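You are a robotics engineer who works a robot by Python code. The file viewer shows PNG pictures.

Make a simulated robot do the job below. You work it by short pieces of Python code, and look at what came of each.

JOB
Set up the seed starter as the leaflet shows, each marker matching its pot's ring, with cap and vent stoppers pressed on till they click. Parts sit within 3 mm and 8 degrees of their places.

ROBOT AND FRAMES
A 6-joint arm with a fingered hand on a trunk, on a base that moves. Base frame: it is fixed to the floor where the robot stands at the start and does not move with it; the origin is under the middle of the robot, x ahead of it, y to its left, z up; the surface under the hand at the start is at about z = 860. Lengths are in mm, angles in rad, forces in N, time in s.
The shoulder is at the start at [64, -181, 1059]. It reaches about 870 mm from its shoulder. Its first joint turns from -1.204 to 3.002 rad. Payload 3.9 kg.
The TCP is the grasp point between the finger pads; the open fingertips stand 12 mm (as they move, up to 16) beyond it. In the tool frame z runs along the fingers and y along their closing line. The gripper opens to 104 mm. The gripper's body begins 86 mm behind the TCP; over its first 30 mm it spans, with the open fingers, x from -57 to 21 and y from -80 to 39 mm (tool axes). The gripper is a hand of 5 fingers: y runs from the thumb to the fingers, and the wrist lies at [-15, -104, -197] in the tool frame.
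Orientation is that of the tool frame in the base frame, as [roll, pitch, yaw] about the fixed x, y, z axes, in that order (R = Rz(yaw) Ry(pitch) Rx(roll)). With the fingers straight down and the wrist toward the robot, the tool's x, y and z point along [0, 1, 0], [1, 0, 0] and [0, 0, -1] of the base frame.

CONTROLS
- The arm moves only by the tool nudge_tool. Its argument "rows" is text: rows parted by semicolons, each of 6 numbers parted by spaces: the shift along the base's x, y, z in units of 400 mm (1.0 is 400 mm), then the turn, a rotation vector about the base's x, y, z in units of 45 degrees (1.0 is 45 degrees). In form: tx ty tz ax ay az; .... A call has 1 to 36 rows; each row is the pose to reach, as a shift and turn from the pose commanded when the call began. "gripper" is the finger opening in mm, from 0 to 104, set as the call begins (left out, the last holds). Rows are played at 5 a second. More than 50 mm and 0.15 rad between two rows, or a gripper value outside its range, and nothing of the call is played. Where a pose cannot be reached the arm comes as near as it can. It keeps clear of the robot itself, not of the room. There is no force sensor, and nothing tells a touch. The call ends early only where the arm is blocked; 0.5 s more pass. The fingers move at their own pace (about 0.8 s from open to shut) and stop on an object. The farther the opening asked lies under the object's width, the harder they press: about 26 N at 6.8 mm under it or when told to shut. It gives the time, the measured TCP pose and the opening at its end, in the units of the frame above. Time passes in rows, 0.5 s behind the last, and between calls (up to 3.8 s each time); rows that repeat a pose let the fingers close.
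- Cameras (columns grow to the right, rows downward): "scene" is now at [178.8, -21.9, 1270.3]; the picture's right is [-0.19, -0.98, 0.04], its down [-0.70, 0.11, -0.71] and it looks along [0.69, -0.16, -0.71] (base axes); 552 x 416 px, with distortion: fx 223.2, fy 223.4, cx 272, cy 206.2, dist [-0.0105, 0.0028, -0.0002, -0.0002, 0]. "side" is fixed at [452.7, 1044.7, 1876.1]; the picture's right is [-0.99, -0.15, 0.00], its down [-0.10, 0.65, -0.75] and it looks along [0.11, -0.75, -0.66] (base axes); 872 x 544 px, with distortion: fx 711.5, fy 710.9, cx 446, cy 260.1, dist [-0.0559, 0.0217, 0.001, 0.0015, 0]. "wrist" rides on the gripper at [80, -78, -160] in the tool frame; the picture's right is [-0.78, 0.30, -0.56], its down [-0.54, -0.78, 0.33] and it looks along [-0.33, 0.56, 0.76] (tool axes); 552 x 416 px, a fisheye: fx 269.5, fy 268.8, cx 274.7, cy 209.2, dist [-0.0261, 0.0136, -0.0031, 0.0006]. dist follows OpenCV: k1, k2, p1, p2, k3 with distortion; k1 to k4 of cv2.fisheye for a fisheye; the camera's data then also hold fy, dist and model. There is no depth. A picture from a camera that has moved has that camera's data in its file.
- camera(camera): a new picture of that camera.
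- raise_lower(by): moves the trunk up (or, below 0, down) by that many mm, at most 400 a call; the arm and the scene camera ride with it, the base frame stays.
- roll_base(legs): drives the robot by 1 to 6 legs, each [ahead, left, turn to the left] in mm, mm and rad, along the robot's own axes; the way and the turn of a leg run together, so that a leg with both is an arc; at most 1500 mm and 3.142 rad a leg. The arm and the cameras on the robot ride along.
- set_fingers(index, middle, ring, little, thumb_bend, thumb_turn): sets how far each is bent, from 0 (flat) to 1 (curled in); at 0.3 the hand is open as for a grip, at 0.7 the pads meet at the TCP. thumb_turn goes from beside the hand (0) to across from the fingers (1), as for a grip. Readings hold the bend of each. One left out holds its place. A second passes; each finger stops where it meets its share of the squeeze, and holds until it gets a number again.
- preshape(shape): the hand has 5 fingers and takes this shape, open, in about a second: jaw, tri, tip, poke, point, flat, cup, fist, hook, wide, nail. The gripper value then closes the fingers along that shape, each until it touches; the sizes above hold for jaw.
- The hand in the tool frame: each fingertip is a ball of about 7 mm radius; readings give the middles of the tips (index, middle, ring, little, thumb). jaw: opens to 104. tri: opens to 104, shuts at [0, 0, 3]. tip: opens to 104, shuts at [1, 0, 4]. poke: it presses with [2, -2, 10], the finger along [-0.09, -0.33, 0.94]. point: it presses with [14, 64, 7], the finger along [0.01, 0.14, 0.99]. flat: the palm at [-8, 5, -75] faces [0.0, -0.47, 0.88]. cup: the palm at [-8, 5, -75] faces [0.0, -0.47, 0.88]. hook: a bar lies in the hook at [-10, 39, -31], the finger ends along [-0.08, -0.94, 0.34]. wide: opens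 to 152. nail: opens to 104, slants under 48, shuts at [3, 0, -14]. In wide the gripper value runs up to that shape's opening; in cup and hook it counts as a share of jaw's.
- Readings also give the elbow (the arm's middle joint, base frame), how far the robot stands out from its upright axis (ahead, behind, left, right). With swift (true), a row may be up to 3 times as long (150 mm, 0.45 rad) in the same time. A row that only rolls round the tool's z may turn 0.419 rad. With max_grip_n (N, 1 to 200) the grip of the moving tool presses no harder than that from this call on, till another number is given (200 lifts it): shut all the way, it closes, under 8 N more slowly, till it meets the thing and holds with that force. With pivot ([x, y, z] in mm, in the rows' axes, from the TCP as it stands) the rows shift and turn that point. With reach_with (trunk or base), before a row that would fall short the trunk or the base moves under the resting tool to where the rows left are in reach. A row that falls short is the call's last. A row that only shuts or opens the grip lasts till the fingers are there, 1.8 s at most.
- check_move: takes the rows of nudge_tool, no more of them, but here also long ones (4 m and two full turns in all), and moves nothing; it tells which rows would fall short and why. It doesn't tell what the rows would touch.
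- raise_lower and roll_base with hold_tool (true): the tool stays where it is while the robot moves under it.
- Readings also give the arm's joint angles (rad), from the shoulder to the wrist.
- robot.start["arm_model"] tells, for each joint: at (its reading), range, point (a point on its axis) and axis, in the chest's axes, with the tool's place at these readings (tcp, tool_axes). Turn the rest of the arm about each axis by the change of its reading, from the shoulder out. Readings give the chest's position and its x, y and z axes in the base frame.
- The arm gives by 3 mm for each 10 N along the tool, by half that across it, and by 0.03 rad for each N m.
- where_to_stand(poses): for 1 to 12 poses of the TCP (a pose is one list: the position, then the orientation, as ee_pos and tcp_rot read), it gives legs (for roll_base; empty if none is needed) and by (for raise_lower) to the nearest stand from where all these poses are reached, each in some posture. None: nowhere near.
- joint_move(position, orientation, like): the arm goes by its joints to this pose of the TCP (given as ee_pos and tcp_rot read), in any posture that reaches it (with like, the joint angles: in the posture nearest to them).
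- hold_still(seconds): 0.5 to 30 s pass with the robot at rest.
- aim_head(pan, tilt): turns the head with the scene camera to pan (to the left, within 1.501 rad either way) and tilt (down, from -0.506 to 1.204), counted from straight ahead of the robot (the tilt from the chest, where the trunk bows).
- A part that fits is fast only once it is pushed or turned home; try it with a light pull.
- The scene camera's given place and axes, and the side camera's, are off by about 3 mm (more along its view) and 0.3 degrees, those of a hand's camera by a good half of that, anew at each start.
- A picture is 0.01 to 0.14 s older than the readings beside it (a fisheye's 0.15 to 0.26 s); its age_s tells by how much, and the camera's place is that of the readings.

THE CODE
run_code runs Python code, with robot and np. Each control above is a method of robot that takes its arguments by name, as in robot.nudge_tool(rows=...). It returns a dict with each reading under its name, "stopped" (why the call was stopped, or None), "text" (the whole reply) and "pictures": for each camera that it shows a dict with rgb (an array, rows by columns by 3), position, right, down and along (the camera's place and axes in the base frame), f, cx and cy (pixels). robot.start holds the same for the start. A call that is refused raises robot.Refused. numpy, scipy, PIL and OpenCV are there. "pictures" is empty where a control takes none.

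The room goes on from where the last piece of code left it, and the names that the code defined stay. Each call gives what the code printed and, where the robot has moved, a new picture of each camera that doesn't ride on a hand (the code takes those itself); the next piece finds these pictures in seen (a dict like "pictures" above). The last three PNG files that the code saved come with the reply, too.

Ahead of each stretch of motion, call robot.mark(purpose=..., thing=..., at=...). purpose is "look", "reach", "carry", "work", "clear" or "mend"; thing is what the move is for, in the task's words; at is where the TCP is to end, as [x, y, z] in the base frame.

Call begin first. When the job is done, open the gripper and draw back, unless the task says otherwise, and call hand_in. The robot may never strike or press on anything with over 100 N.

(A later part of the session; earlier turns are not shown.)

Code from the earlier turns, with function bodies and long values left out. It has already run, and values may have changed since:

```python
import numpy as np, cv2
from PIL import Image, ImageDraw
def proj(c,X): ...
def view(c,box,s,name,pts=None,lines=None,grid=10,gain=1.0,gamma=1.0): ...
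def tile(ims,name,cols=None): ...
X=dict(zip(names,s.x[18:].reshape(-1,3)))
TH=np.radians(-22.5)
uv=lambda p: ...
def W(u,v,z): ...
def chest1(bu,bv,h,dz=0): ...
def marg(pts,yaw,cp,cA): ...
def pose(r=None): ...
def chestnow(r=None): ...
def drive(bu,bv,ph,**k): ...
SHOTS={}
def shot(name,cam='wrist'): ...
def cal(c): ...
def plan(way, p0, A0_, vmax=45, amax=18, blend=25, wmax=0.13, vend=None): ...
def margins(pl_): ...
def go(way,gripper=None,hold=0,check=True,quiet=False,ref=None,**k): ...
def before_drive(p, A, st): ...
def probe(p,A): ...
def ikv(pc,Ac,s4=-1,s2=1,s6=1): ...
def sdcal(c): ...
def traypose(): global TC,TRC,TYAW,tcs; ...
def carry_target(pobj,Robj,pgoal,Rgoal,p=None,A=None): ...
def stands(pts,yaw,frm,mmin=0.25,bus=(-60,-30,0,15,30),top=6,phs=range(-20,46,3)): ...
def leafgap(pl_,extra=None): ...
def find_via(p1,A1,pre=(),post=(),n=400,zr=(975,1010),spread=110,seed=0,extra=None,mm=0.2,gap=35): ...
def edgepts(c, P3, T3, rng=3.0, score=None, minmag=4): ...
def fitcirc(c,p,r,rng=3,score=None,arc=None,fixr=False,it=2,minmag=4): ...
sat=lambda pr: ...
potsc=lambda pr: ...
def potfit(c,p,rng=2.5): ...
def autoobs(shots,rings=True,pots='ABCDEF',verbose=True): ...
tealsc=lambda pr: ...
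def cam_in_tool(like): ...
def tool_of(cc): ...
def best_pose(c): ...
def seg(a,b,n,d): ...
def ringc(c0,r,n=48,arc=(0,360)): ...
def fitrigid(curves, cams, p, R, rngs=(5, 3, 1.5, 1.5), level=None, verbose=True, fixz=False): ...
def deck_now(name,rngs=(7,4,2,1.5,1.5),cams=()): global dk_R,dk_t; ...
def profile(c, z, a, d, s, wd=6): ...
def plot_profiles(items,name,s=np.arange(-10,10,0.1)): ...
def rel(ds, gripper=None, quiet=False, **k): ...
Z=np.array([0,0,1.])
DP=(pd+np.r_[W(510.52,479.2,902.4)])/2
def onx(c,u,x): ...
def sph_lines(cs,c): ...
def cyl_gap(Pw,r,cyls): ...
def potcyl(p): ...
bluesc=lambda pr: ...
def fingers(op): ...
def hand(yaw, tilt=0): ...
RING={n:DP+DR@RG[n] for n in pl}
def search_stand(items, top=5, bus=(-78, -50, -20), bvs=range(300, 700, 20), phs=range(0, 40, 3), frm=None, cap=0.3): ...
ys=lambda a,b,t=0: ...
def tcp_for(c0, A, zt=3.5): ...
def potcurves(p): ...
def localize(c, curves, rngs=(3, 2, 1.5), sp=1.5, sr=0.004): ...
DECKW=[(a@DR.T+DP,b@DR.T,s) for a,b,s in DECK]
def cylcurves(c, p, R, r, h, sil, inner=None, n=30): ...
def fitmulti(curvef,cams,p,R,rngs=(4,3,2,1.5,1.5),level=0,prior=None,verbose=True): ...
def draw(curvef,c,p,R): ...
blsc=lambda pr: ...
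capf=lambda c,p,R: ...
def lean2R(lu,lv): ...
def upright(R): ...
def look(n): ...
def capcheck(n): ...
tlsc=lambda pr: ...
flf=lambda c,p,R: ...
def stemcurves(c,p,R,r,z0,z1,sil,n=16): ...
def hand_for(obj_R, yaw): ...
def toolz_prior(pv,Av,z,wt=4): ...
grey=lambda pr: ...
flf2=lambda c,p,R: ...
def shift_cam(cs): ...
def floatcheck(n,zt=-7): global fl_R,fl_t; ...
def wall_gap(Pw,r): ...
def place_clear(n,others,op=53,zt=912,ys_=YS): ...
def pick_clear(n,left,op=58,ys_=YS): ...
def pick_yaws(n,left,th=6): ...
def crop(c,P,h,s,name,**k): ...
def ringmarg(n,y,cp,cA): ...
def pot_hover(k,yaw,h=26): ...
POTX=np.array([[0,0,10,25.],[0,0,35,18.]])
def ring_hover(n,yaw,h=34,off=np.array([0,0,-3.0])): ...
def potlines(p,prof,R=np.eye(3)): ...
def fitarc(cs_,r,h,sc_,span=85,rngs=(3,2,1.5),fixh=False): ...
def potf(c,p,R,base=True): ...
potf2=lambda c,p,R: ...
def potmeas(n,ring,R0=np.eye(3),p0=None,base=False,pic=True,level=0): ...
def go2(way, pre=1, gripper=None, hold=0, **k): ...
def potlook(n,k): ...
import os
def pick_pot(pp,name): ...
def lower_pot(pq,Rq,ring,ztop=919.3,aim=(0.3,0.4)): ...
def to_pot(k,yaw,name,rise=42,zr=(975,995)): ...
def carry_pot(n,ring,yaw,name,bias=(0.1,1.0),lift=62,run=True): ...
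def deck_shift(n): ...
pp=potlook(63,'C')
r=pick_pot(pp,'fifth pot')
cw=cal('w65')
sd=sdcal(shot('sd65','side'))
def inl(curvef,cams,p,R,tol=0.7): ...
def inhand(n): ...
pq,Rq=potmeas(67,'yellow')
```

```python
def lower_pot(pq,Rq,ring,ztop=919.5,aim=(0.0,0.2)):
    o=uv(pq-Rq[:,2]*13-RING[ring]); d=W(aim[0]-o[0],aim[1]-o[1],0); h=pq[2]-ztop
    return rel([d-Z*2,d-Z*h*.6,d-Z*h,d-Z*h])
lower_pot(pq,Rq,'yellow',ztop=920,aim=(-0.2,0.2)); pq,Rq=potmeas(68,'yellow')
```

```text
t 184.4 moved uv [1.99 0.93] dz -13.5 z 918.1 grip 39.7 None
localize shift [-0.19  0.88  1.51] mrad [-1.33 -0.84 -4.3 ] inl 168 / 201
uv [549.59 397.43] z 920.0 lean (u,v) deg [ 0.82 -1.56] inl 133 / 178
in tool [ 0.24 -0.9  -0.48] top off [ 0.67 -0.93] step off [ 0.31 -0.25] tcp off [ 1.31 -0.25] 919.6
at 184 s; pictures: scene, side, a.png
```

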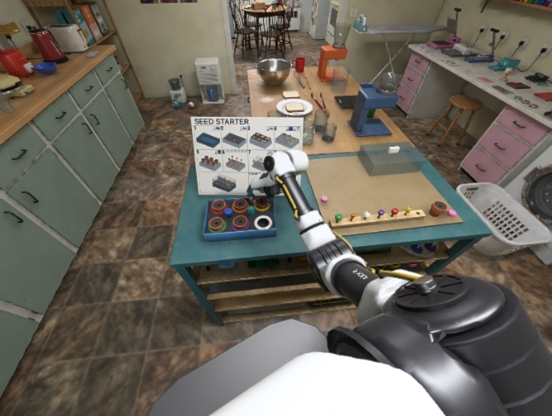

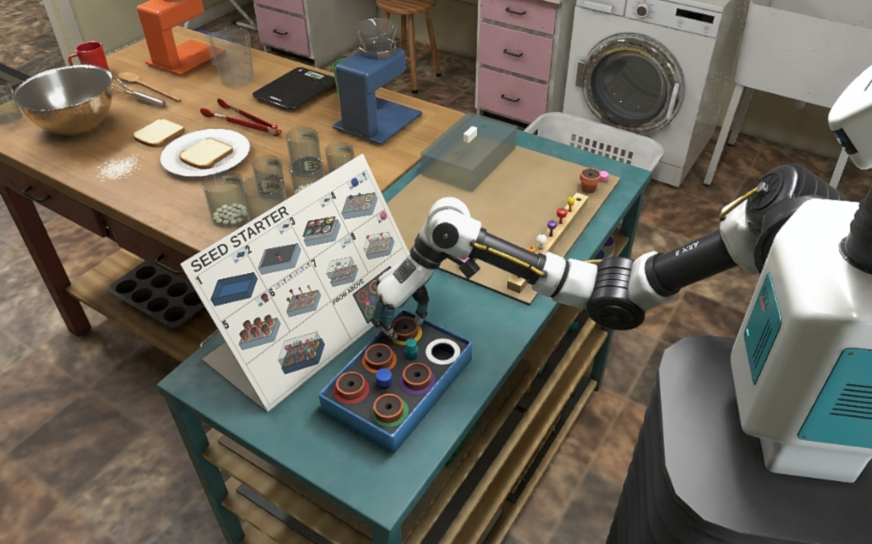

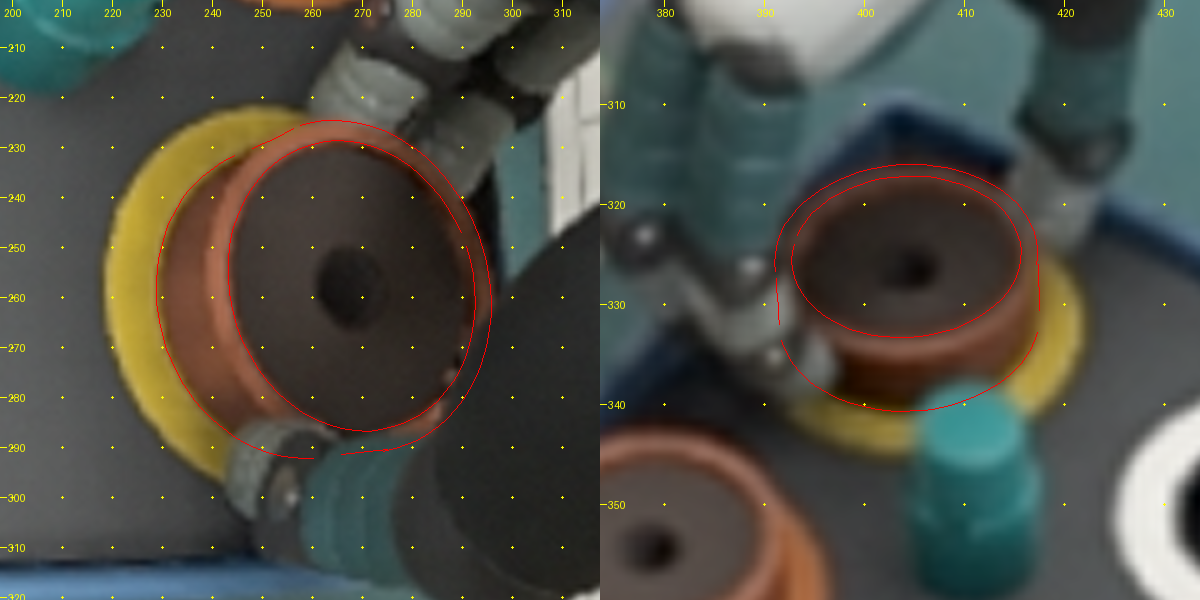

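```python
cp,cA=chestnow()
for y in range(-100,-49,5): print(y,np.round(marg([X['potF']+Z*h for h in (-3,23,50,75)],y,cp,cA)[1],2))
p0,A0_=pose(); p1,A1=pot_hover('F',-78)
way=find_via(p1+Z*30,A1,pre=[(p0+Z*45,A0_)],post=[(p1,A1)],zr=(970,995),spread=160,n=800)
pl_=plan(way,p0,A0_); print(np.round(margins(pl_),2)); print(np.round([np.r_[uv(p),p[2]] for p,A in pl_]).T)
```

```text
-100 [-1.   -1.    0.11  0.22]
-95 [-1.    0.09  0.23  0.31]
-90 [0.03 0.2  0.31 0.38]
-85 [0.14 0.27 0.37 0.38]
-80 [0.21 0.33 0.41 0.27]
-75 [0.26 0.37 0.35 0.12]
-70 [ 0.3   0.4   0.25 -1.  ]
-65 [ 0.32  0.41  0.15 -1.  ]
-60 [ 0.33  0.36  0.02 -1.  ]
-55 [ 0.33  0.32 -1.   -1.  ]
-50 [ 0.32  0.3  -1.   -1.  ]
via [553.41 -52.75] 980 yaw -40 min margin 0.22 leaf gap 66
[0.45 0.45 0.48 0.54 0.6  0.65 0.71 0.67 0.6  0.54 0.48 0.44 0.42 0.41 0.43 0.46 0.38 0.28 0.22 0.23 0.34 0.39 0.35]
[[ 552.  552.  552.  552.  552.  552.  552.  552.  552.  553.  553.  553.  553.  553.  553.  551.  534.  514.  493.  473.  453.  447.  447.]
 [ 399.  395.  369.  336.  304.  272.  240.  207.  175.  143.  111.   78.   46.   14.  -18.  -51.  -89. -127. -166. -205. -242. -254. -254.]
 [ 930.  956.  964.  965.  967.  968.  969.  970.  972.  973.  974.  975.  976.  978.  979.  980.  978.  976.  974.  972.  968.  951.  939.]]
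at 184 s; pictures: none, as the robot has not moved
```

```python
robot.mark(purpose='reach',thing='sixth pot',at=list(map(float,p1-Z*26)))
go2(way,gripper=58,max_grip_n=10,hold=1); pp=potlook(69,'F')
```

```text
t 191.0 rows 25 tcp [ 316.4 -405.7  938.6] err [ 0.84 -0.08 -0.49] rot err mrad [1.75 0.7  4.26] grip 59.2 stopped None
(array([ 315.91, -404.2 ,  915.59]), np.float64(25.166001686335466), np.float64(20.849757646327042), 0.17, np.float64(2.5894753893929416)) [ 446.55 -252.54] [ 446.99 -253.63] in tool [-0.72 -1.35 23.01]
at 191 s; pictures: scene, side, a.png
```

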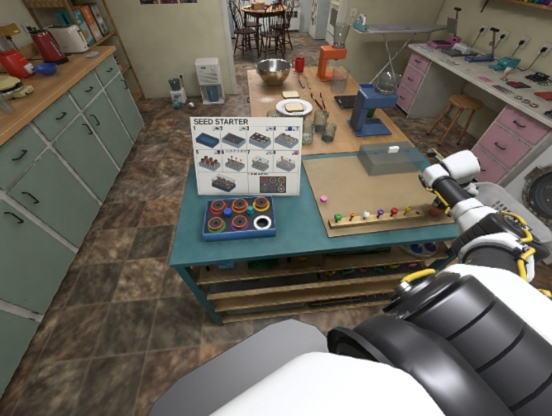

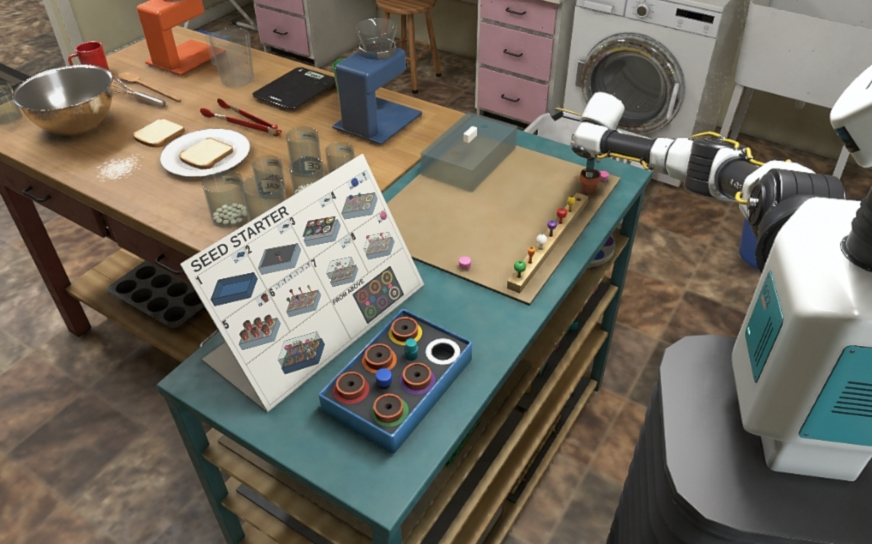

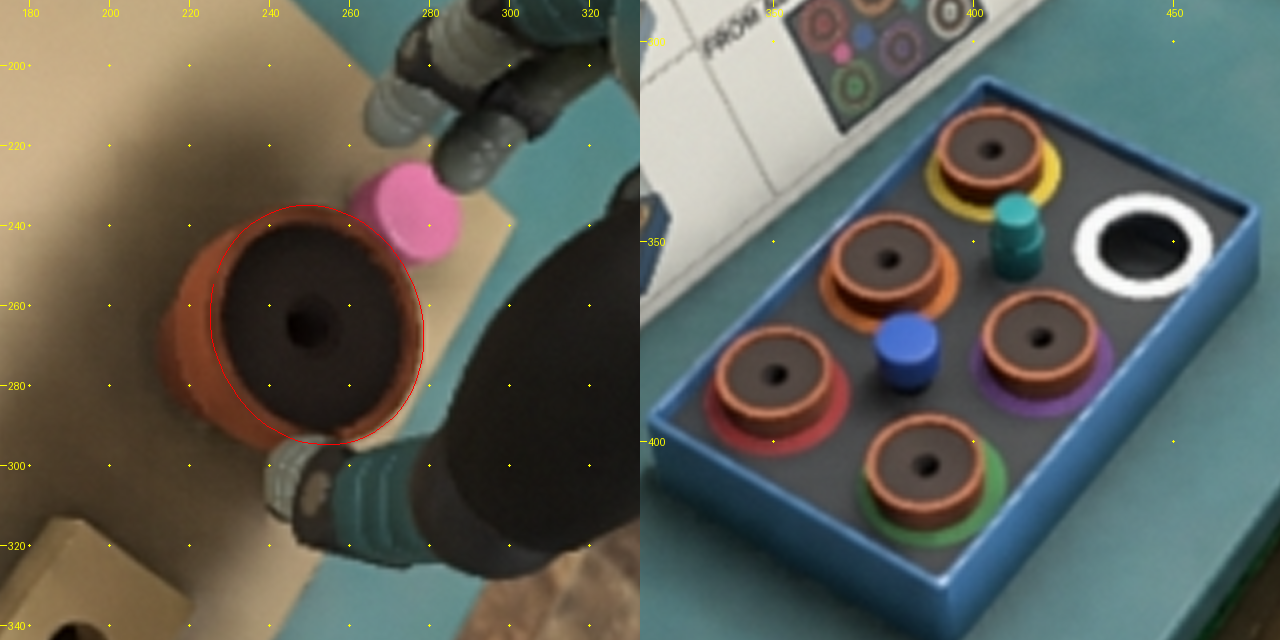

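```python
cw=cal('w69'); a_=fitcirc(cw,pp,21.2,rng=3,score=lambda pr:-potsc(pr)); print(a_, uv(a_[0])); pp=a_[0]
r=pick_pot(pp,'sixth pot'); assert 39<r['grip_width']<47
pq,Rq=inhand(70); p0,A0_=pose(); o=A0_.T@(pq-p0); o[2]=-2
A1=hand(82); p1=np.r_[RING['white'][:2],931]-A1@o-W(-0.6,1.8,0)
pre=[(p0+Z*45,A0_),(p0+Z*72+W(55,45,0),hand(-72))]
way=find_via(p1+Z*62,A1,pre=pre,post=[(p1,A1)],zr=(990,1010),extra=POTX,spread=160,n=800)
pl_=plan(way,p0,A0_,vend=10); print(len(pl_),np.round(margins(pl_),2)); print(np.round([np.r_[uv(p),p[2]] for p,A in pl_]).T)
```

```text
(array([ 317.13, -403.75,  915.59]), np.float64(20.84935289791993), 0.78) [ 447.5  -251.66]
t 192.1 rows 3 tcp [ 316.4 -404.8  914.5] err [-0.38 -0.8   0.3 ] rot err mrad [ 1.97 -0.36 -0.  ] grip 59.2 stopped None
t 193.4 grip 40.0 tcp [316.3, -404.7, 914.1] tips [[8.5, 27.2, 3.9], [-8.5, 26.5, 4.4], [-25.4, -7.4, -60.9], [-35.9, -8.3, -67.6], [0.9, -29.8, 3.0]] None
in hand [-0.23  0.72  3.44] lean [-1.94 -1.19] [108, 119, 101, 119, 119, 95]
via [553.51  10.82] 993 yaw -41 min margin 0.26 leaf gap 113
29 [0.34 0.43 0.47 0.52 0.42 0.37 0.38 0.43 0.47 0.4  0.34 0.3  0.27 0.26 0.27 0.3  0.34 0.39 0.45 0.51 0.56 0.58 0.5  0.41 0.32 0.28 0.31 0.34 0.35]
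[[ 447.  451.  477.  503.  514.  525.  535.  545.  552.  548.  542.  537.  532.  527.  521.  516.  511.  506.  500.  495.  490.  485.  480.  474.
   469.  466.  466.  466.  466.]
 [-253. -250. -228. -197. -155. -112.  -69.  -26.   12.   37.   60.   83.  106.  130.  153.  176.  199.  222.  245.  268.  291.  314.  338.  361.
   384.  398.  399.  399.  399.]
 [ 926.  953.  974.  986.  988.  989.  990.  991.  992.  992.  992.  992.  992.  992.  992.  992.  992.  992.  992.  992.  991.  991.  991.  991.
   991.  979.  953.  936.  929.]]
at 193 s; pictures: scene, side
```

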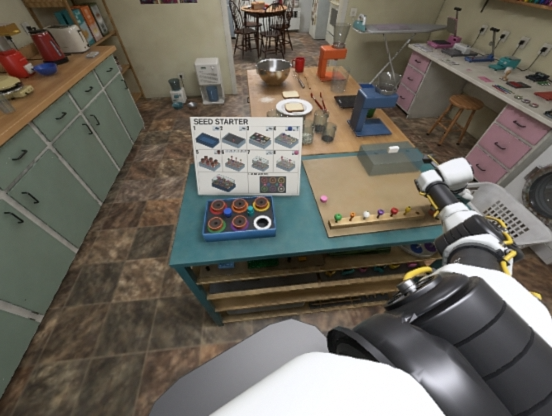

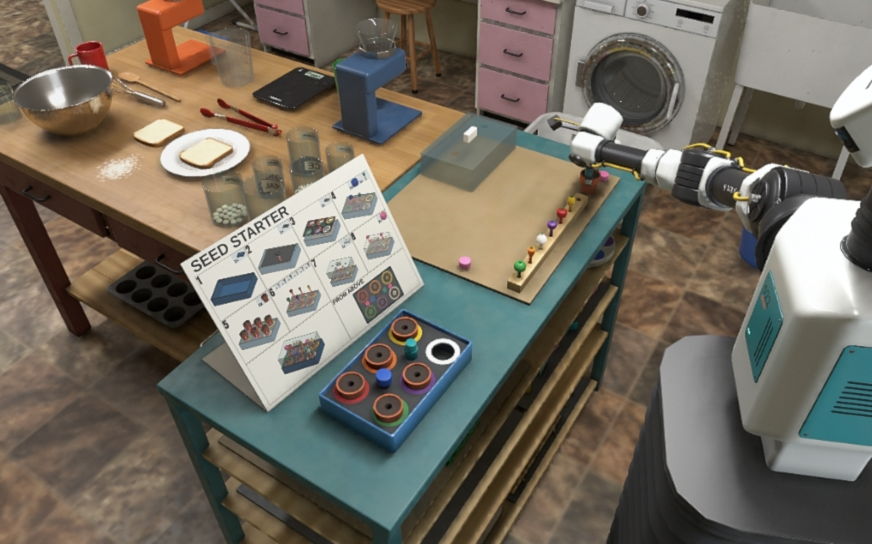

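```python
way[-1]=(way[-1][0]+Z*1.5,way[-1][1])
robot.mark(purpose='carry',thing='sixth pot into the white ring',at=list(map(float,way[-1][0]-Z*11)))
go(way,hold=1,vend=10); pq,Rq=potmeas(71,'white')
```

```text
t 200.4 rows 30 tcp [581.5 191.1 931. ] err [-1.43  0.59  0.5 ] rot err mrad [ 6.18 -2.5  -6.27] grip 38.8 stopped None
localize shift [-0.52  0.62 -0.57] mrad [ 0.37  3.03 -4.11] inl 99 / 126
uv [463.22 399.16] z 931.5 lean (u,v) deg [ 0.77 -1.13] inl 157 / 204
in tool [ 0.8  -0.73  0.23] top off [-2.17 -2.41] step off [-2.5  -1.92] tcp off [-1.27 -1.81] 931.7
at 200 s; pictures: scene, side, a.png
```

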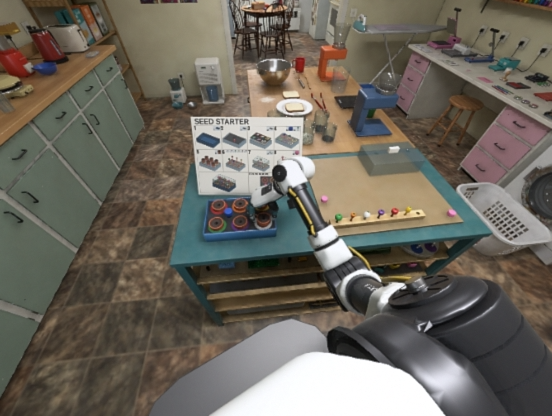

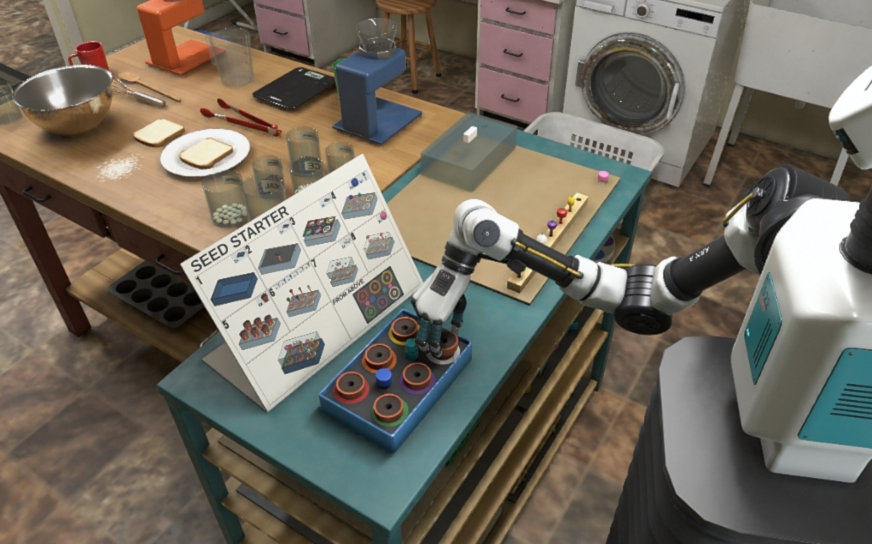

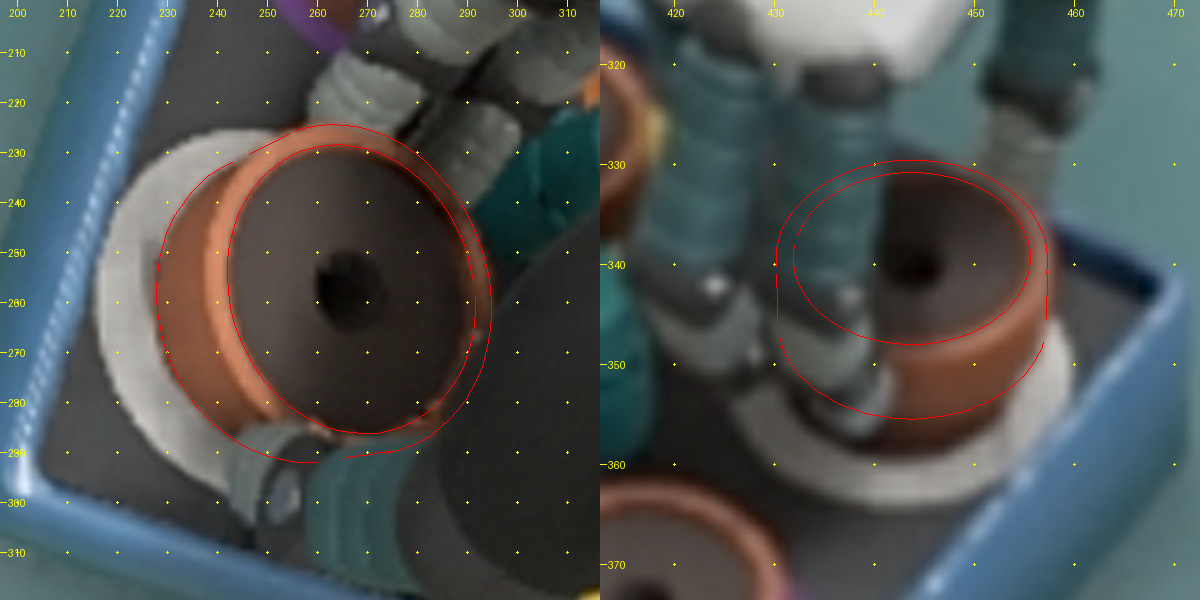

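```python
for n,ring in ((45,'green'),(47,'green'),(50,'purple'),(51,'purple'),(56,'red'),(57,'red'),(58,'red'),(61,'orange'),(62,'orange'),(67,'yellow'),(68,'yellow'),(71,'white')):
    import io,contextlib
    with contextlib.redirect_stdout(io.StringIO()):
        cw=localize(cal('w%d'%n),DECKW); cs=shift_cam(sdcal(SHOTS['sd%d'%n])); pv,Av=tool_of(cw)
        a,Ra=fitmulti(potf2,[cw,cs],pv+Av@[0,1,-1],np.eye(3))
        b,Rb=fitmulti(potf2,[cs],a,Ra,prior=lambda p,R:np.array([(p[2]-a[2])*10]),level=100,rngs=(2,1.5,1.5))
        c_,Rc_=fitmulti(potf2,[cw],a,Ra,prior=lambda p,R:np.array([(p[2]-a[2])*10]),rngs=(2,1.5,1.5))
    print(n,ring,'z',round(a[2],1),'both',uv(a-RING[ring]),'side',uv(b-RING[ring]),'wrist',uv(c_-RING[ring]),'lean',np.degrees(uv(Rc_[:,2])))
```

```text
45 green z 927.2 both [-0.02 -0.87] side [-0.64 -0.75] wrist [ 0.08 -0.92] lean [-0.73 -0.75]
47 green z 918.6 both [0.97 1.56] side [1.54 1.43] wrist [0.99 1.63] lean [0.11 0.19]
50 purple z 931.8 both [1.26 0.39] side [1.71 0.34] wrist [1.22 0.41] lean [0.44 0.37]
51 purple z 919.8 both [ 1.99 -0.69] side [ 2.68 -1.93] wrist [ 1.93 -0.66] lean [-0.14  1.98]
56 red z 931.0 both [ 0.1  -1.88] side [ 0.77 -2.09] wrist [ 0.14 -1.81] lean [ 2.22 -1.49]
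57 red z 925.7 both [ 0.95 -0.3 ] side [-0.98  0.51] wrist [ 1.   -0.31] lean [-2.52 -0.95]
58 red z 922.6 both [-0.81 -0.76] side [-1.33 -0.71] wrist [-0.79 -0.8 ] lean [-2.25 -0.83]
61 orange z 931.9 both [-1.13  2.36] side [-0.53  2.15] wrist [-1.17  2.42] lean [-1.54  1.19]
62 orange z 918.8 both [-0.89  0.34] side [ 0.51 -0.51] wrist [-0.86  0.41] lean [4.01 0.34]
67 yellow z 932.5 both [-0.98  1.13] side [-1.42  0.25] wrist [-0.97  1.13] lean [ 2.16 -1.27]
68 yellow z 920.0 both [ 0.7  -0.92] side [ 0.51 -1.1 ] wrist [ 0.72 -0.89] lean [ 0.6  -1.21]
71 white z 931.5 both [-2.15 -2.41] side [-2.31 -2.89] wrist [-2.15 -2.35] lean [ 0.16 -0.54]
at 200 s; pictures: none, as the robot has not moved
```

```python
lower_pot(pq,Rq,'white',ztop=920.3,aim=(0.0,0.0)); pq,Rq=potmeas(72,'white')
```

```text
t 201.4 moved uv [1.99 0.93] dz -10.9 z 920.1 grip 38.8 None
localize shift [-0.09  0.99  3.48] mrad [ 0.11 -1.31 -3.72] inl 102 / 137
uv [465.95 400.92] z 922.1 lean (u,v) deg [ 0.37 -1.3 ] inl 120 / 162
in tool [ 0.61 -0.4   0.92] top off [ 0.57 -0.64] step off [ 0.41 -0.07] tcp off [ 1.23 -0.34] 923.0
at 201 s; pictures: scene, side, a.png
```

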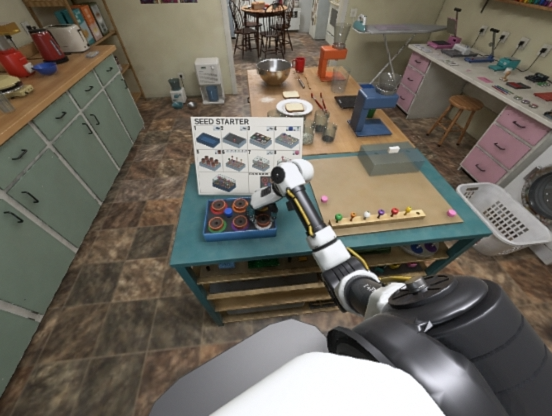

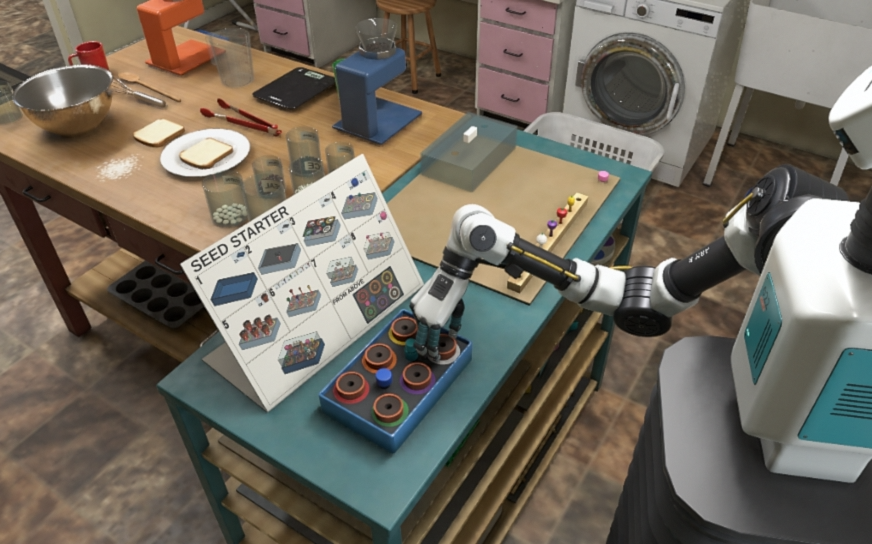

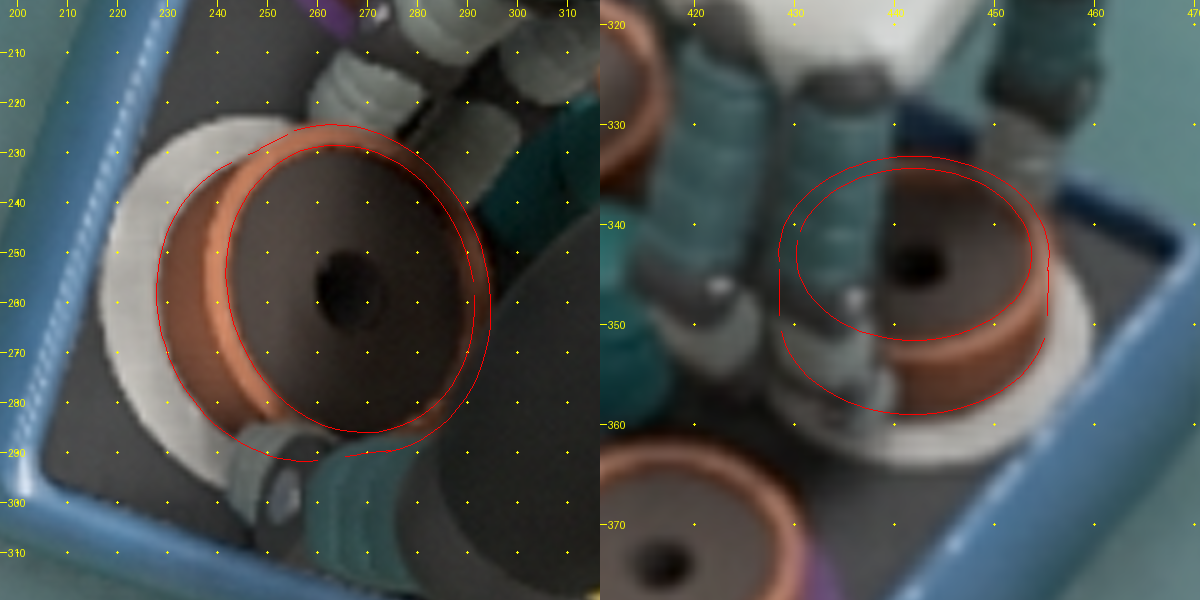

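```python
COL=['green','orange','white','purple','red','yellow']
for k in COL:
    res=[]
    for n in SHOTS:
        if not n.startswith('w'): continue
        c=cal(n); P=X[k]; d=P-c['position']
        if np.dot(d,c['along'])<=0: continue
        u_=proj(c,np.array([P]))[0]
        if 10<u_[0]<542 and 10<u_[1]<406 and np.linalg.norm(d)<330 and not (u_[0]>290 and u_[1]<330): res.append((n,round(np.linalg.norm(d)),round(np.degrees(np.arcsin(-d[2]/np.linalg.norm(d))))))
    print(k,uv(X[k]),X[k][2],X[k+'_t'][2],res)
```

```text
green [441.98 136.84] 919.2758551846006 929.8449873929663 [('w4', 226, 83), ('w52', 197, 63), ('w59', 251, 55), ('w60', 213, 46)]
orange [443.25  86.14] 919.4956754856297 930.1153905729627 [('w4', 235, 72), ('w13', 319, 46), ('w52', 186, 72), ('w53', 164, 69), ('w54', 164, 69), ('w55', 164, 69), ('w59', 229, 64), ('w60', 185, 56)]
white [442.    32.79] 916.29953301348 930.9777936713641 [('w4', 260, 61), ('w13', 292, 52), ('w19', 240, 44), ('w20', 206, 33), ('w21', 205, 32), ('w31', 219, 64), ('w33', 221, 63), ('w52', 192, 69), ('w53', 170, 67), ('w54', 170, 67), ('w55', 170, 67), ('w59', 218, 73), ('w60', 170, 67)]
purple [442.   -18.93] 921.2114283739456 930.3008365269789 [('w4', 284, 51), ('w13', 267, 58), ('w19', 267, 37), ('w20', 237, 27), ('w21', 236, 26), ('w31', 197, 76), ('w32', 169, 72), ('w33', 198, 75), ('w52', 204, 59), ('w53', 184, 55), ('w54', 184, 55), ('w55', 184, 55), ('w59', 212, 73), ('w60', 164, 68)]
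red [441.83 -71.02] 919.8991027851351 929.3148921255025 [('w1', 243, 67), ('w4', 320, 44), ('w13', 256, 63), ('w19', 304, 33), ('w20', 278, 23), ('w21', 277, 22), ('w31', 193, 84), ('w32', 163, 83), ('w33', 194, 84), ('w49', 319, 28), ('w52', 232, 49), ('w53', 214, 45), ('w54', 214, 45), ('w55', 214, 45), ('w59', 225, 66)]
yellow [ 441.66 -123.16] 919.0954388357013 930.6880051544234 [('w1', 234, 74), ('w2', 162, 69), ('w3', 142, 64), ('w31', 203, 72), ('w32', 174, 70), ('w33', 202, 73), ('w52', 267, 41), ('w53', 252, 37), ('w54', 252, 37), ('w55', 252, 37)]
at 201 s; pictures: none, as the robot has not moved
```

```python
def vview(c,P,s=5.0,w=44,h=(52,22),gamma=.75,lines=None):
    # rectified view: plane through P facing the camera, with world up kept up; returns image
    d=P-c['position']; d/=np.linalg.norm(d); ex=np.cross(d,Z); ex/=np.linalg.norm(ex); ey=np.cross(ex,d)
    xs=np.arange(-w/2,w/2,1/s); ys_=np.arange(h[1],-h[0],-1/s); G=P+xs[None,:,None]*ex+ys_[:,None,None]*ey
    m=proj(c,G.reshape(-1,3)).reshape(len(ys_),len(xs),2).astype(np.float32)
    im=cv2.remap(c['rgb'],m[...,0],m[...,1],cv2.INTER_CUBIC); im=(255*(im/255.)**gamma).astype(np.uint8); im=np.ascontiguousarray(im)
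    for L in (lines or []):
        q=L-c['position']; t=((P-c['position'])@d)/(q@d); q=c['position']+q*t[:,None]-P
        pts=np.stack([(q@ex+w/2)*s,(h[1]-q@ey)*s],1); cv2.polylines(im,[np.round(pts*16).astype(np.int32)],False,(0,255,255),1,cv2.LINE_AA,4)
    return Image.fromarray(im)
import cv2
from PIL import Image
VW={'green':['w60','w52','w59'],'orange':['w60','w13','w53'],'white':['w21','w19','w60'],'purple':['w21','w53','w60'],'red':['w21','w53','w31'],'yellow':['w3','w53','w32']}
ims=[vview(cal(VW[k][j]),X[k],s=6,w=40,h=(42,20)) for j in range(3) for k in COL]
tile(ims,'a.png',cols=6)
```

```text
at 201 s; pictures: a.png
```

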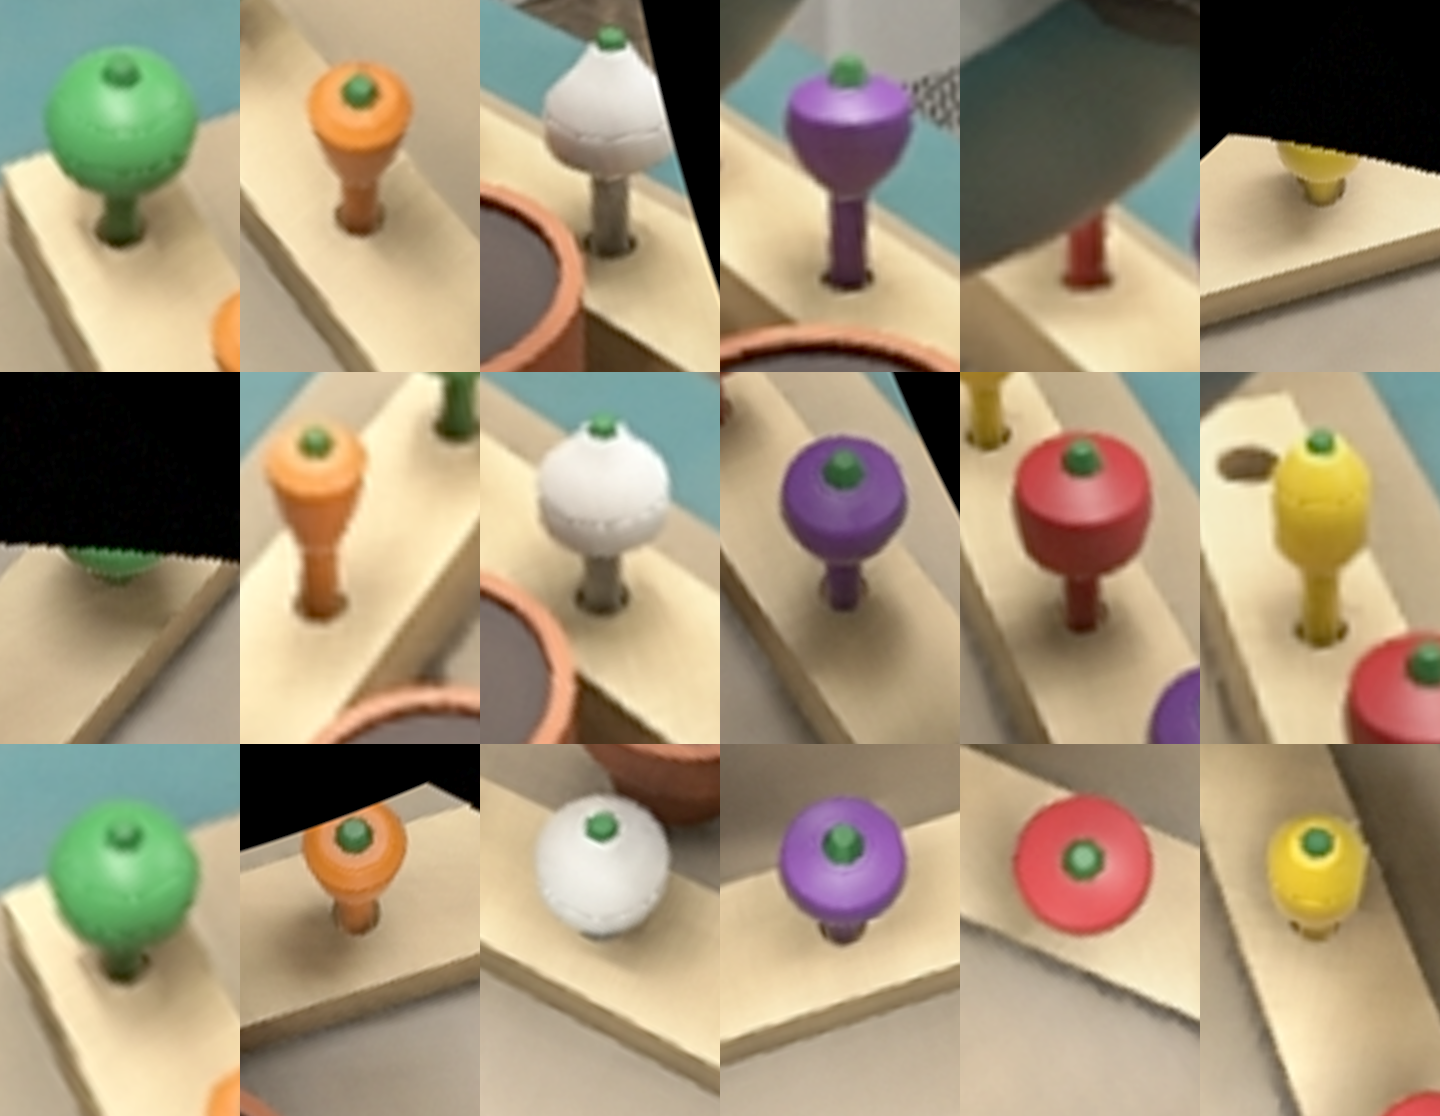

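```python
cp,cA=chestnow(); yy=list(range(-80,91,10)); print(' '*13,' '.join('%5d'%y for y in yy))
def mrow(P,hs,cp,cA): return [marg([P+Z*h for h in hs],y,cp,cA)[1].min() for y in yy]
def table(cp,cA):
    for k in COL: print(('pick '+k).ljust(13),' '.join('%5.2f'%m for m in mrow(np.r_[X[k][:2],922],(0,40,70),cp,cA)))
    for k in COL: print(('place '+k).ljust(13),' '.join('%5.2f'%m for m in mrow(np.r_[RING[k][:2],945],(0,30,60),cp,cA)))
table(cp,cA); print(); table(*chest1(-75,590,TH+np.radians(14)))
```

```text
-80   -70   -60   -50   -40   -30   -20   -10     0    10    20    30    40    50    60    70    80    90
pick green    -0.29 -0.17 -0.02  0.17  0.07 -1.00 -1.00 -1.00 -1.00 -1.00 -1.00 -1.00 -1.00 -1.00 -1.00 -1.00  0.13  0.37
pick orange   -0.13  0.04  0.12 -1.00 -1.00 -1.00 -1.00 -1.00 -1.00 -1.00 -1.00 -1.00 -1.00 -1.00 -1.00 -1.00  0.06  0.37
pick white     0.12 -1.00 -1.00 -1.00 -1.00 -1.00 -1.00 -1.00 -1.00 -1.00 -1.00 -1.00 -1.00 -1.00 -1.00 -1.00  0.15  0.41
pick purple   -1.00 -1.00 -1.00 -1.00 -1.00 -1.00 -1.00 -1.00 -1.00 -1.00 -1.00 -1.00 -1.00 -1.00 -1.00  0.00  0.32  0.12
pick red      -1.00 -1.00 -1.00 -1.00 -1.00 -1.00 -1.00 -1.00 -1.00 -1.00 -1.00 -1.00 -1.00 -1.00  0.15 -1.00 -1.00 -1.00
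pick yellow   -1.00 -1.00 -1.00 -1.00 -1.00 -1.00 -1.00 -1.00 -1.00 -1.00 -1.00 -1.00 -1.00 -1.00 -1.00 -1.00 -1.00 -1.00
place green   -0.15 -0.21 -0.27 -0.33 -0.37 -0.39 -0.40 -0.39 -0.36 -0.31 -0.26 -0.20 -0.13 -0.07 -0.01  0.04  0.09  0.10
place orange  -0.06  0.00  0.03 -0.01 -0.03 -0.04 -0.03 -0.00  0.03  0.07  0.12  0.17  0.22  0.27  0.31  0.29  0.24  0.18
place white   -0.23 -0.15 -0.14 -0.15 -0.15 -0.12 -0.06  0.00  0.08  0.15  0.22  0.28  0.33  0.36  0.35  0.31  0.25  0.17
place purple  -0.17 -0.21 -0.25 -0.28 -0.30 -0.30 -0.29 -0.25 -0.21 -0.14 -0.08 -0.01  0.05  0.11  0.16  0.20  0.16  0.10
place red     -1.00 -1.00  0.05 -0.01 -0.06 -0.09 -0.10 -0.09 -0.07 -0.04 -0.00  0.05  0.10  0.15  0.20  0.25  0.30  0.26
place yellow  -0.12 -0.06  0.00  0.06  0.07  0.09  0.11  0.14  0.19  0.24  0.29  0.34  0.38  0.38  0.35  0.30  0.24  0.16

pick green     0.02  0.16  0.29  0.10 -1.00 -1.00 -1.00 -1.00 -1.00 -1.00 -1.00 -1.00 -1.00  0.28  0.50  0.44  0.24  0.03
pick orange    0.16  0.33  0.16 -1.00 -1.00 -1.00 -1.00 -1.00 -1.00 -1.00 -1.00 -1.00  0.24  0.42  0.22 -1.00 -1.00 -1.00
pick white     0.30  0.27 -0.09 -1.00 -1.00 -1.00 -1.00 -1.00 -1.00 -1.00 -1.00  0.29  0.17 -1.00 -1.00 -1.00 -1.00 -1.00
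pick purple    0.42  0.30  0.03 -1.00 -1.00 -1.00 -1.00 -1.00 -1.00  0.18  0.10 -1.00 -1.00 -1.00 -1.00 -1.00 -1.00 -1.00
pick red       0.49  0.44  0.28  0.10 -1.00 -1.00  0.06  0.24 -1.00 -1.00 -1.00 -1.00 -1.00 -1.00 -1.00 -1.00 -1.00 -1.00
pick yellow   -0.02  0.14  0.19  0.17  0.08 -1.00 -1.00 -1.00 -1.00 -1.00 -1.00 -1.00 -1.00 -1.00 -1.00 -1.00 -1.00 -1.00
place green   -0.19 -0.24 -0.28 -0.30 -0.31 -0.30 -0.27 -0.23 -0.17 -0.11 -0.04  0.03  0.09  0.14  0.19  0.17  0.11  0.04
place orange  -0.04  0.02  0.07  0.08  0.08  0.10  0.12  0.16  0.21  0.26  0.30  0.35  0.38  0.36  0.32  0.26  0.19  0.11
place white   -0.23 -0.18 -0.12 -0.08 -0.03  0.03  0.11  0.20  0.30  0.35  0.39  0.44  0.50  0.54  0.47  0.38  0.27  0.15
place purple  -0.16 -0.11 -0.13 -0.13 -0.12 -0.08 -0.02  0.05  0.12  0.19  0.25  0.30  0.33  0.34  0.31  0.26  0.18  0.09
place red      0.00  0.03 -0.01 -0.04 -0.05 -0.05 -0.03 -0.00  0.03  0.08  0.13  0.18  0.23  0.28  0.30  0.26  0.20  0.15
place yellow  -0.07 -0.02  0.04  0.08  0.13  0.18  0.24  0.30  0.36  0.41  0.45  0.47  0.46  0.42  0.36  0.28  0.19  0.09
at 201 s; pictures: none, as the robot has not moved
```

```python
import time
PYAW=list(range(-60,71,10)); QYAW=list(range(30,81,10))
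def build():
    PP=[];AA=[];idx=[]
    for k in COL:
        for y in PYAW:
            for h in (0,35): PP.append(np.r_[X[k][:2],922+h]); AA.append(hand(y))
    n1=len(PP)
    for k in COL:
        for y in QYAW:
            for h in (945,995): PP.append(np.r_[RING[k][:2],h]); AA.append(hand(y))
    return np.array(PP),np.array(AA),n1
PP,AA,n1=build(); t0=time.time(); RS=[]
for dz in (30,0,-60,-120,-180):
  for bu in (-78,-40,0,30):
    for bv in range(380,821,30):
        for ph in range(-15,46,5):
            cp,cA=chest1(bu,bv,TH+np.radians(ph),dz); m=ikv((PP-cp)@cA,cA.T@AA)[1]
            a=m[:n1].reshape(6,len(PYAW),2).min(2); b=m[n1:].reshape(6,len(QYAW),2).min(2)
            RS.append((min(a.max(1).min(),b.max(1).min()),min(a[:,7:].max(1).min(),b.max(1).min()),dz,bu,bv,ph,a,b))
    if time.time()-t0>100: print('stop',dz,bu); break
print(time.time()-t0)
for key in (0,1):
  for dz in (30,0,-60,-120,-180):
    for x in sorted([r_ for r_ in RS if r_[2]==dz],key=lambda r_:-r_[key])[:2]:
        a=x[6] if key==0 else np.where(np.array(PYAW)>=10,x[6],-2)
        print(key,round(x[key],2),x[2:6],[(PYAW[i],round(float(m),2)) for i,m in zip(a.argmax(1),a.max(1))],[(QYAW[i],round(float(m),2)) for i,m in zip(x[7].argmax(1),x[7].max(1))])
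```

```text
12.339940309524536
0 0.24 (30, -78, 560, 20) [(70, 0.53), (60, 0.41), (40, 0.36), (20, 0.25), (0, 0.26), (-60, 0.38)] [(80, 0.24), (50, 0.44), (60, 0.62), (60, 0.42), (70, 0.36), (50, 0.57)]
0 0.2 (30, -78, 530, 20) [(70, 0.47), (70, 0.45), (50, 0.41), (30, 0.26), (10, 0.2), (-10, 0.23)] [(80, 0.21), (60, 0.42), (60, 0.57), (70, 0.35), (70, 0.34), (50, 0.53)]
0 0.18 (0, -40, 620, 15) [(70, 0.5), (50, 0.36), (30, 0.22), (10, 0.18), (-10, 0.18), (-60, 0.18)] [(60, 0.26), (40, 0.44), (70, 0.54), (60, 0.47), (50, 0.31), (30, 0.59)]
0 0.18 (0, -78, 560, 15) [(70, 0.55), (50, 0.5), (40, 0.44), (20, 0.39), (0, 0.34), (-60, 0.45)] [(70, 0.18), (50, 0.37), (50, 0.5), (60, 0.3), (70, 0.29), (30, 0.46)]
0 0.12 (-60, -78, 590, 15) [(70, 0.46), (60, 0.42), (40, 0.39), (20, 0.26), (0, 0.26), (-60, 0.4)] [(50, 0.12), (40, 0.28), (50, 0.49), (50, 0.27), (40, 0.24), (30, 0.38)]
0 0.09 (-60, -78, 560, 15) [(70, 0.49), (60, 0.44), (50, 0.43), (30, 0.27), (10, 0.19), (-10, 0.22)] [(50, 0.09), (40, 0.26), (40, 0.41), (50, 0.2), (40, 0.24), (40, 0.34)]
0 0.04 (-120, -78, 620, 15) [(70, 0.29), (50, 0.31), (40, 0.23), (20, 0.16), (-10, 0.11), (-60, 0.25)] [(60, 0.04), (40, 0.19), (50, 0.45), (50, 0.23), (40, 0.13), (30, 0.3)]
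0 0.01 (-120, 0, 650, 10) [(70, 0.04), (60, 0.21), (50, 0.21), (30, 0.02), (0, 0.12), (-30, 0.18)] [(60, 0.01), (40, 0.17), (70, 0.35), (60, 0.31), (50, 0.03), (30, 0.37)]
0 -0.06 (-180, -40, 650, 15) [(70, 0.0), (60, 0.26), (40, 0.12), (20, 0.11), (0, -0.06), (-40, 0.16)] [(60, -0.0), (40, 0.12), (70, 0.31), (50, 0.3), (50, -0.0), (30, 0.29)]
0 -0.07 (-180, -78, 620, 15) [(60, 0.21), (50, 0.25), (40, 0.31), (20, 0.24), (0, 0.11), (-60, 0.32)] [(60, -0.07), (40, 0.07), (40, 0.36), (50, 0.1), (50, 0.02), (30, 0.17)]
1 0.1 (30, -78, 470, 20) [(70, 0.43), (70, 0.47), (70, 0.49), (50, 0.36), (40, 0.26), (20, 0.2)] [(80, 0.1), (70, 0.36), (70, 0.39), (80, 0.23), (80, 0.31), (60, 0.43)]
1 0.09 (30, -78, 500, 20) [(70, 0.44), (70, 0.52), (60, 0.46), (40, 0.3), (30, 0.19), (10, 0.09)] [(80, 0.15), (60, 0.37), (60, 0.48), (70, 0.28), (80, 0.34), (50, 0.48)]
1 0.1 (0, -78, 500, 20) [(70, 0.24), (70, 0.33), (70, 0.41), (50, 0.32), (30, 0.14), (10, 0.1)] [(80, 0.15), (50, 0.36), (50, 0.47), (60, 0.28), (70, 0.31), (40, 0.46)]
1 0.09 (0, -78, 500, 15) [(70, 0.63), (70, 0.56), (60, 0.5), (40, 0.47), (20, 0.33), (10, 0.21)] [(80, 0.09), (60, 0.32), (50, 0.35), (70, 0.19), (80, 0.29), (40, 0.39)]
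1 0.07 (-60, -78, 530, 15) [(70, 0.44), (70, 0.49), (60, 0.47), (40, 0.32), (30, 0.18), (10, 0.07)] [(60, 0.07), (40, 0.24), (50, 0.32), (50, 0.15), (50, 0.23), (40, 0.3)]
1 0.05 (-60, -78, 500, 15) [(70, 0.43), (70, 0.49), (70, 0.41), (50, 0.4), (40, 0.26), (20, 0.19)] [(70, 0.05), (40, 0.23), (50, 0.24), (50, 0.11), (60, 0.23), (40, 0.27)]
1 -0.04 (-120, -78, 500, 15) [(70, 0.28), (70, 0.33), (70, 0.36), (60, 0.37), (40, 0.28), (20, 0.13)] [(40, -0.04), (40, 0.11), (50, 0.12), (60, -0.02), (40, 0.15), (40, 0.15)]
1 -0.05 (-120, -78, 470, 15) [(70, 0.3), (70, 0.3), (70, 0.37), (60, 0.3), (50, 0.34), (40, 0.16)] [(50, -0.04), (40, 0.11), (60, 0.06), (60, -0.05), (50, 0.17), (40, 0.13)]
1 -0.14 (-180, -78, 470, -5) [(20, 0.13), (20, 0.2), (10, 0.26), (10, 0.31), (10, 0.33), (10, 0.35)] [(80, -0.13), (80, 0.1), (30, -0.14), (60, -0.13), (70, -0.03), (30, 0.09)]
1 -0.15 (-180, -78, 500, -10) [(20, 0.11), (10, 0.17), (10, 0.23), (10, 0.28), (10, 0.32), (10, -0.08)] [(80, -0.15), (70, 0.06), (30, -0.12), (60, -0.13), (60, -0.09), (40, 0.12)]
at 201 s; pictures: none, as the robot has not moved
```

```python
stM=(-75,565,15); table(*chest1(stM[0],stM[1],TH+np.radians(stM[2])))
HR={'green':12.3,'orange':8.5,'white':11,'purple':10.5,'red':11.3,'yellow':8}
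HZ={'green':918.5,'orange':923,'white':916,'purple':921,'red':919,'yellow':918}
def mk_clear(k,left,yaws):
    F=fingers(2*HR[k]+12); cy=[(X[j],HR[j],905,931) for j in left if j!=k]
    return np.round([cyl_gap((F[:,:3]-[0,0,3.5])@hand(y).T+np.r_[X[k][:2],HZ[k]],F[:,3],cy).min() for y in yaws],0)
for k in COL: print(k.ljust(13),mk_clear(k,COL,yy))
A1=hand(65); p1=tcp_for(np.r_[X['green'][:2],HZ['green']+42],A1); pb,Ab=before_drive(p1,A1,stM)
p0,A0_=pose(); way=find_via(pb,Ab,pre=[(p0+Z*42,A0_)],zr=(962,975))
pl_=plan(way,p0,A0_); print(np.round(margins(pl_),2)); print(np.round([np.r_[uv(p),p[2]] for p,A in pl_]).T)
```

```text
pick green    -0.04  0.11  0.29  0.11 -1.00 -1.00 -1.00 -1.00 -1.00 -1.00 -1.00 -1.00 -1.00  0.04  0.35  0.55  0.34  0.15
pick orange    0.11  0.29  0.11 -1.00 -1.00 -1.00 -1.00 -1.00 -1.00 -1.00 -1.00 -1.00 -1.00  0.28  0.44  0.26 -0.07 -1.00
pick white     0.27  0.19 -1.00 -1.00 -1.00 -1.00 -1.00 -1.00 -1.00 -1.00 -1.00 -1.00  0.29  0.20 -1.00 -1.00 -1.00 -1.00
pick purple    0.37  0.14 -1.00 -1.00 -1.00 -1.00 -1.00 -1.00 -1.00 -1.00  0.07  0.15 -1.00 -1.00 -1.00 -1.00 -1.00 -1.00
pick red       0.45  0.25 -1.00 -1.00 -1.00 -1.00 -1.00 -1.00  0.04  0.04 -1.00 -1.00 -1.00 -1.00 -1.00 -1.00 -1.00 -1.00
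pick yellow    0.32  0.40  0.33  0.20  0.14  0.18  0.12 -1.00 -1.00 -1.00 -1.00 -1.00 -1.00 -1.00 -1.00 -1.00 -1.00 -1.00
place green   -0.20 -0.26 -0.30 -0.33 -0.34 -0.34 -0.31 -0.28 -0.22 -0.16 -0.09 -0.03  0.04  0.09  0.14  0.16  0.11  0.05
place orange  -0.05  0.01  0.06  0.05  0.05  0.06  0.09  0.12  0.17  0.22  0.27  0.31  0.36  0.35  0.31  0.26  0.19  0.12
place white   -0.23 -0.17 -0.12 -0.07 -0.03  0.02  0.08  0.16  0.25  0.33  0.37  0.41  0.47  0.50  0.46  0.37  0.27  0.16
place purple  -0.16 -0.14 -0.17 -0.17 -0.17 -0.14 -0.08 -0.02  0.05  0.12  0.18  0.24  0.28  0.31  0.29  0.24  0.17  0.09
place red      0.00  0.03 -0.02 -0.05 -0.07 -0.07 -0.06 -0.03  0.00  0.05  0.10  0.15  0.20  0.25  0.29  0.26  0.21  0.16
place yellow  -0.08 -0.02  0.03  0.08  0.12  0.17  0.22  0.27  0.33  0.39  0.43  0.45  0.45  0.41  0.36  0.28  0.19  0.10
green         [-4. -3.  0.  7. 13. 19. 23. 25. 26. 27. 28. 28. 23. 17. 11.  6.  2.  0.]
orange        [ 1.  2.  5.  9. 15. 20. 25. 29. 28. 24. 20. 15. 11.  7.  4.  3.  3.  1.]
white         [-6. -5. -0.  6. 13. 19. 20. 22. 24. 24. 25. 20. 14.  9.  5.  3.  0. -1.]
purple        [-3. -2.  1.  6. 12. 18. 23. 27. 28. 27. 22. 17. 12.  7.  4.  2.  3. -0.]
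red           [-2. -1.  3.  9. 16. 22. 24. 26. 28. 28. 23. 17. 12.  7.  3.  1.  2. -1.]
yellow        [ 3.  6. 10. 15. 20. 25. 30. 34. 30. 26. 21. 16. 12.  7.  4.  2.  3. -0.]
via [476.39 188.76] 963 yaw 79 min margin 0.33 leaf gap 134
[0.36 0.33 0.37 0.44 0.51 0.56 0.61 0.61 0.56 0.55 0.55]
[[466. 466. 468. 470. 472. 474. 476. 478. 480. 482. 482.]
 [400. 395. 361. 320. 279. 238. 197. 156. 114.  86.  75.]
 [932. 955. 962. 963. 963. 963. 963. 964. 964. 964. 964.]]
at 201 s; pictures: none, as the robot has not moved
```

```python
robot.mark(purpose='reach',thing='green marker',at=list(map(float,p1-Z*42)))
go2(way,gripper=56,max_grip_n=10); drive(*stM)
w,sd=look(73); cw=cal(w); p,A=pose(); print(uv(p),p[2])
tile([crop(cw,X['green'],80,4,'t.png',pts=None,grid=20),crop(sd,DP,80,4,'t.png',grid=50)],'a.png',cols=2); os.remove('t.png')
print(proj(cw,np.array([X['green'],X['green_t']])))
```

```text
t 205.0 rows 12 tcp [ 474.4 -114.8  962.4] err [ 0.01  0.68 -1.6 ] rot err mrad [0.87 1.9  0.54] grip 56.6 stopped None
leg [ 41.4  114.32  -0.11] -> base [-75.02 565.76  15.28] None
[443.79 137.17] 963.4
[[239.86 266.65]
 [245.7  264.69]]
at 207 s; pictures: scene, side, a.png
```

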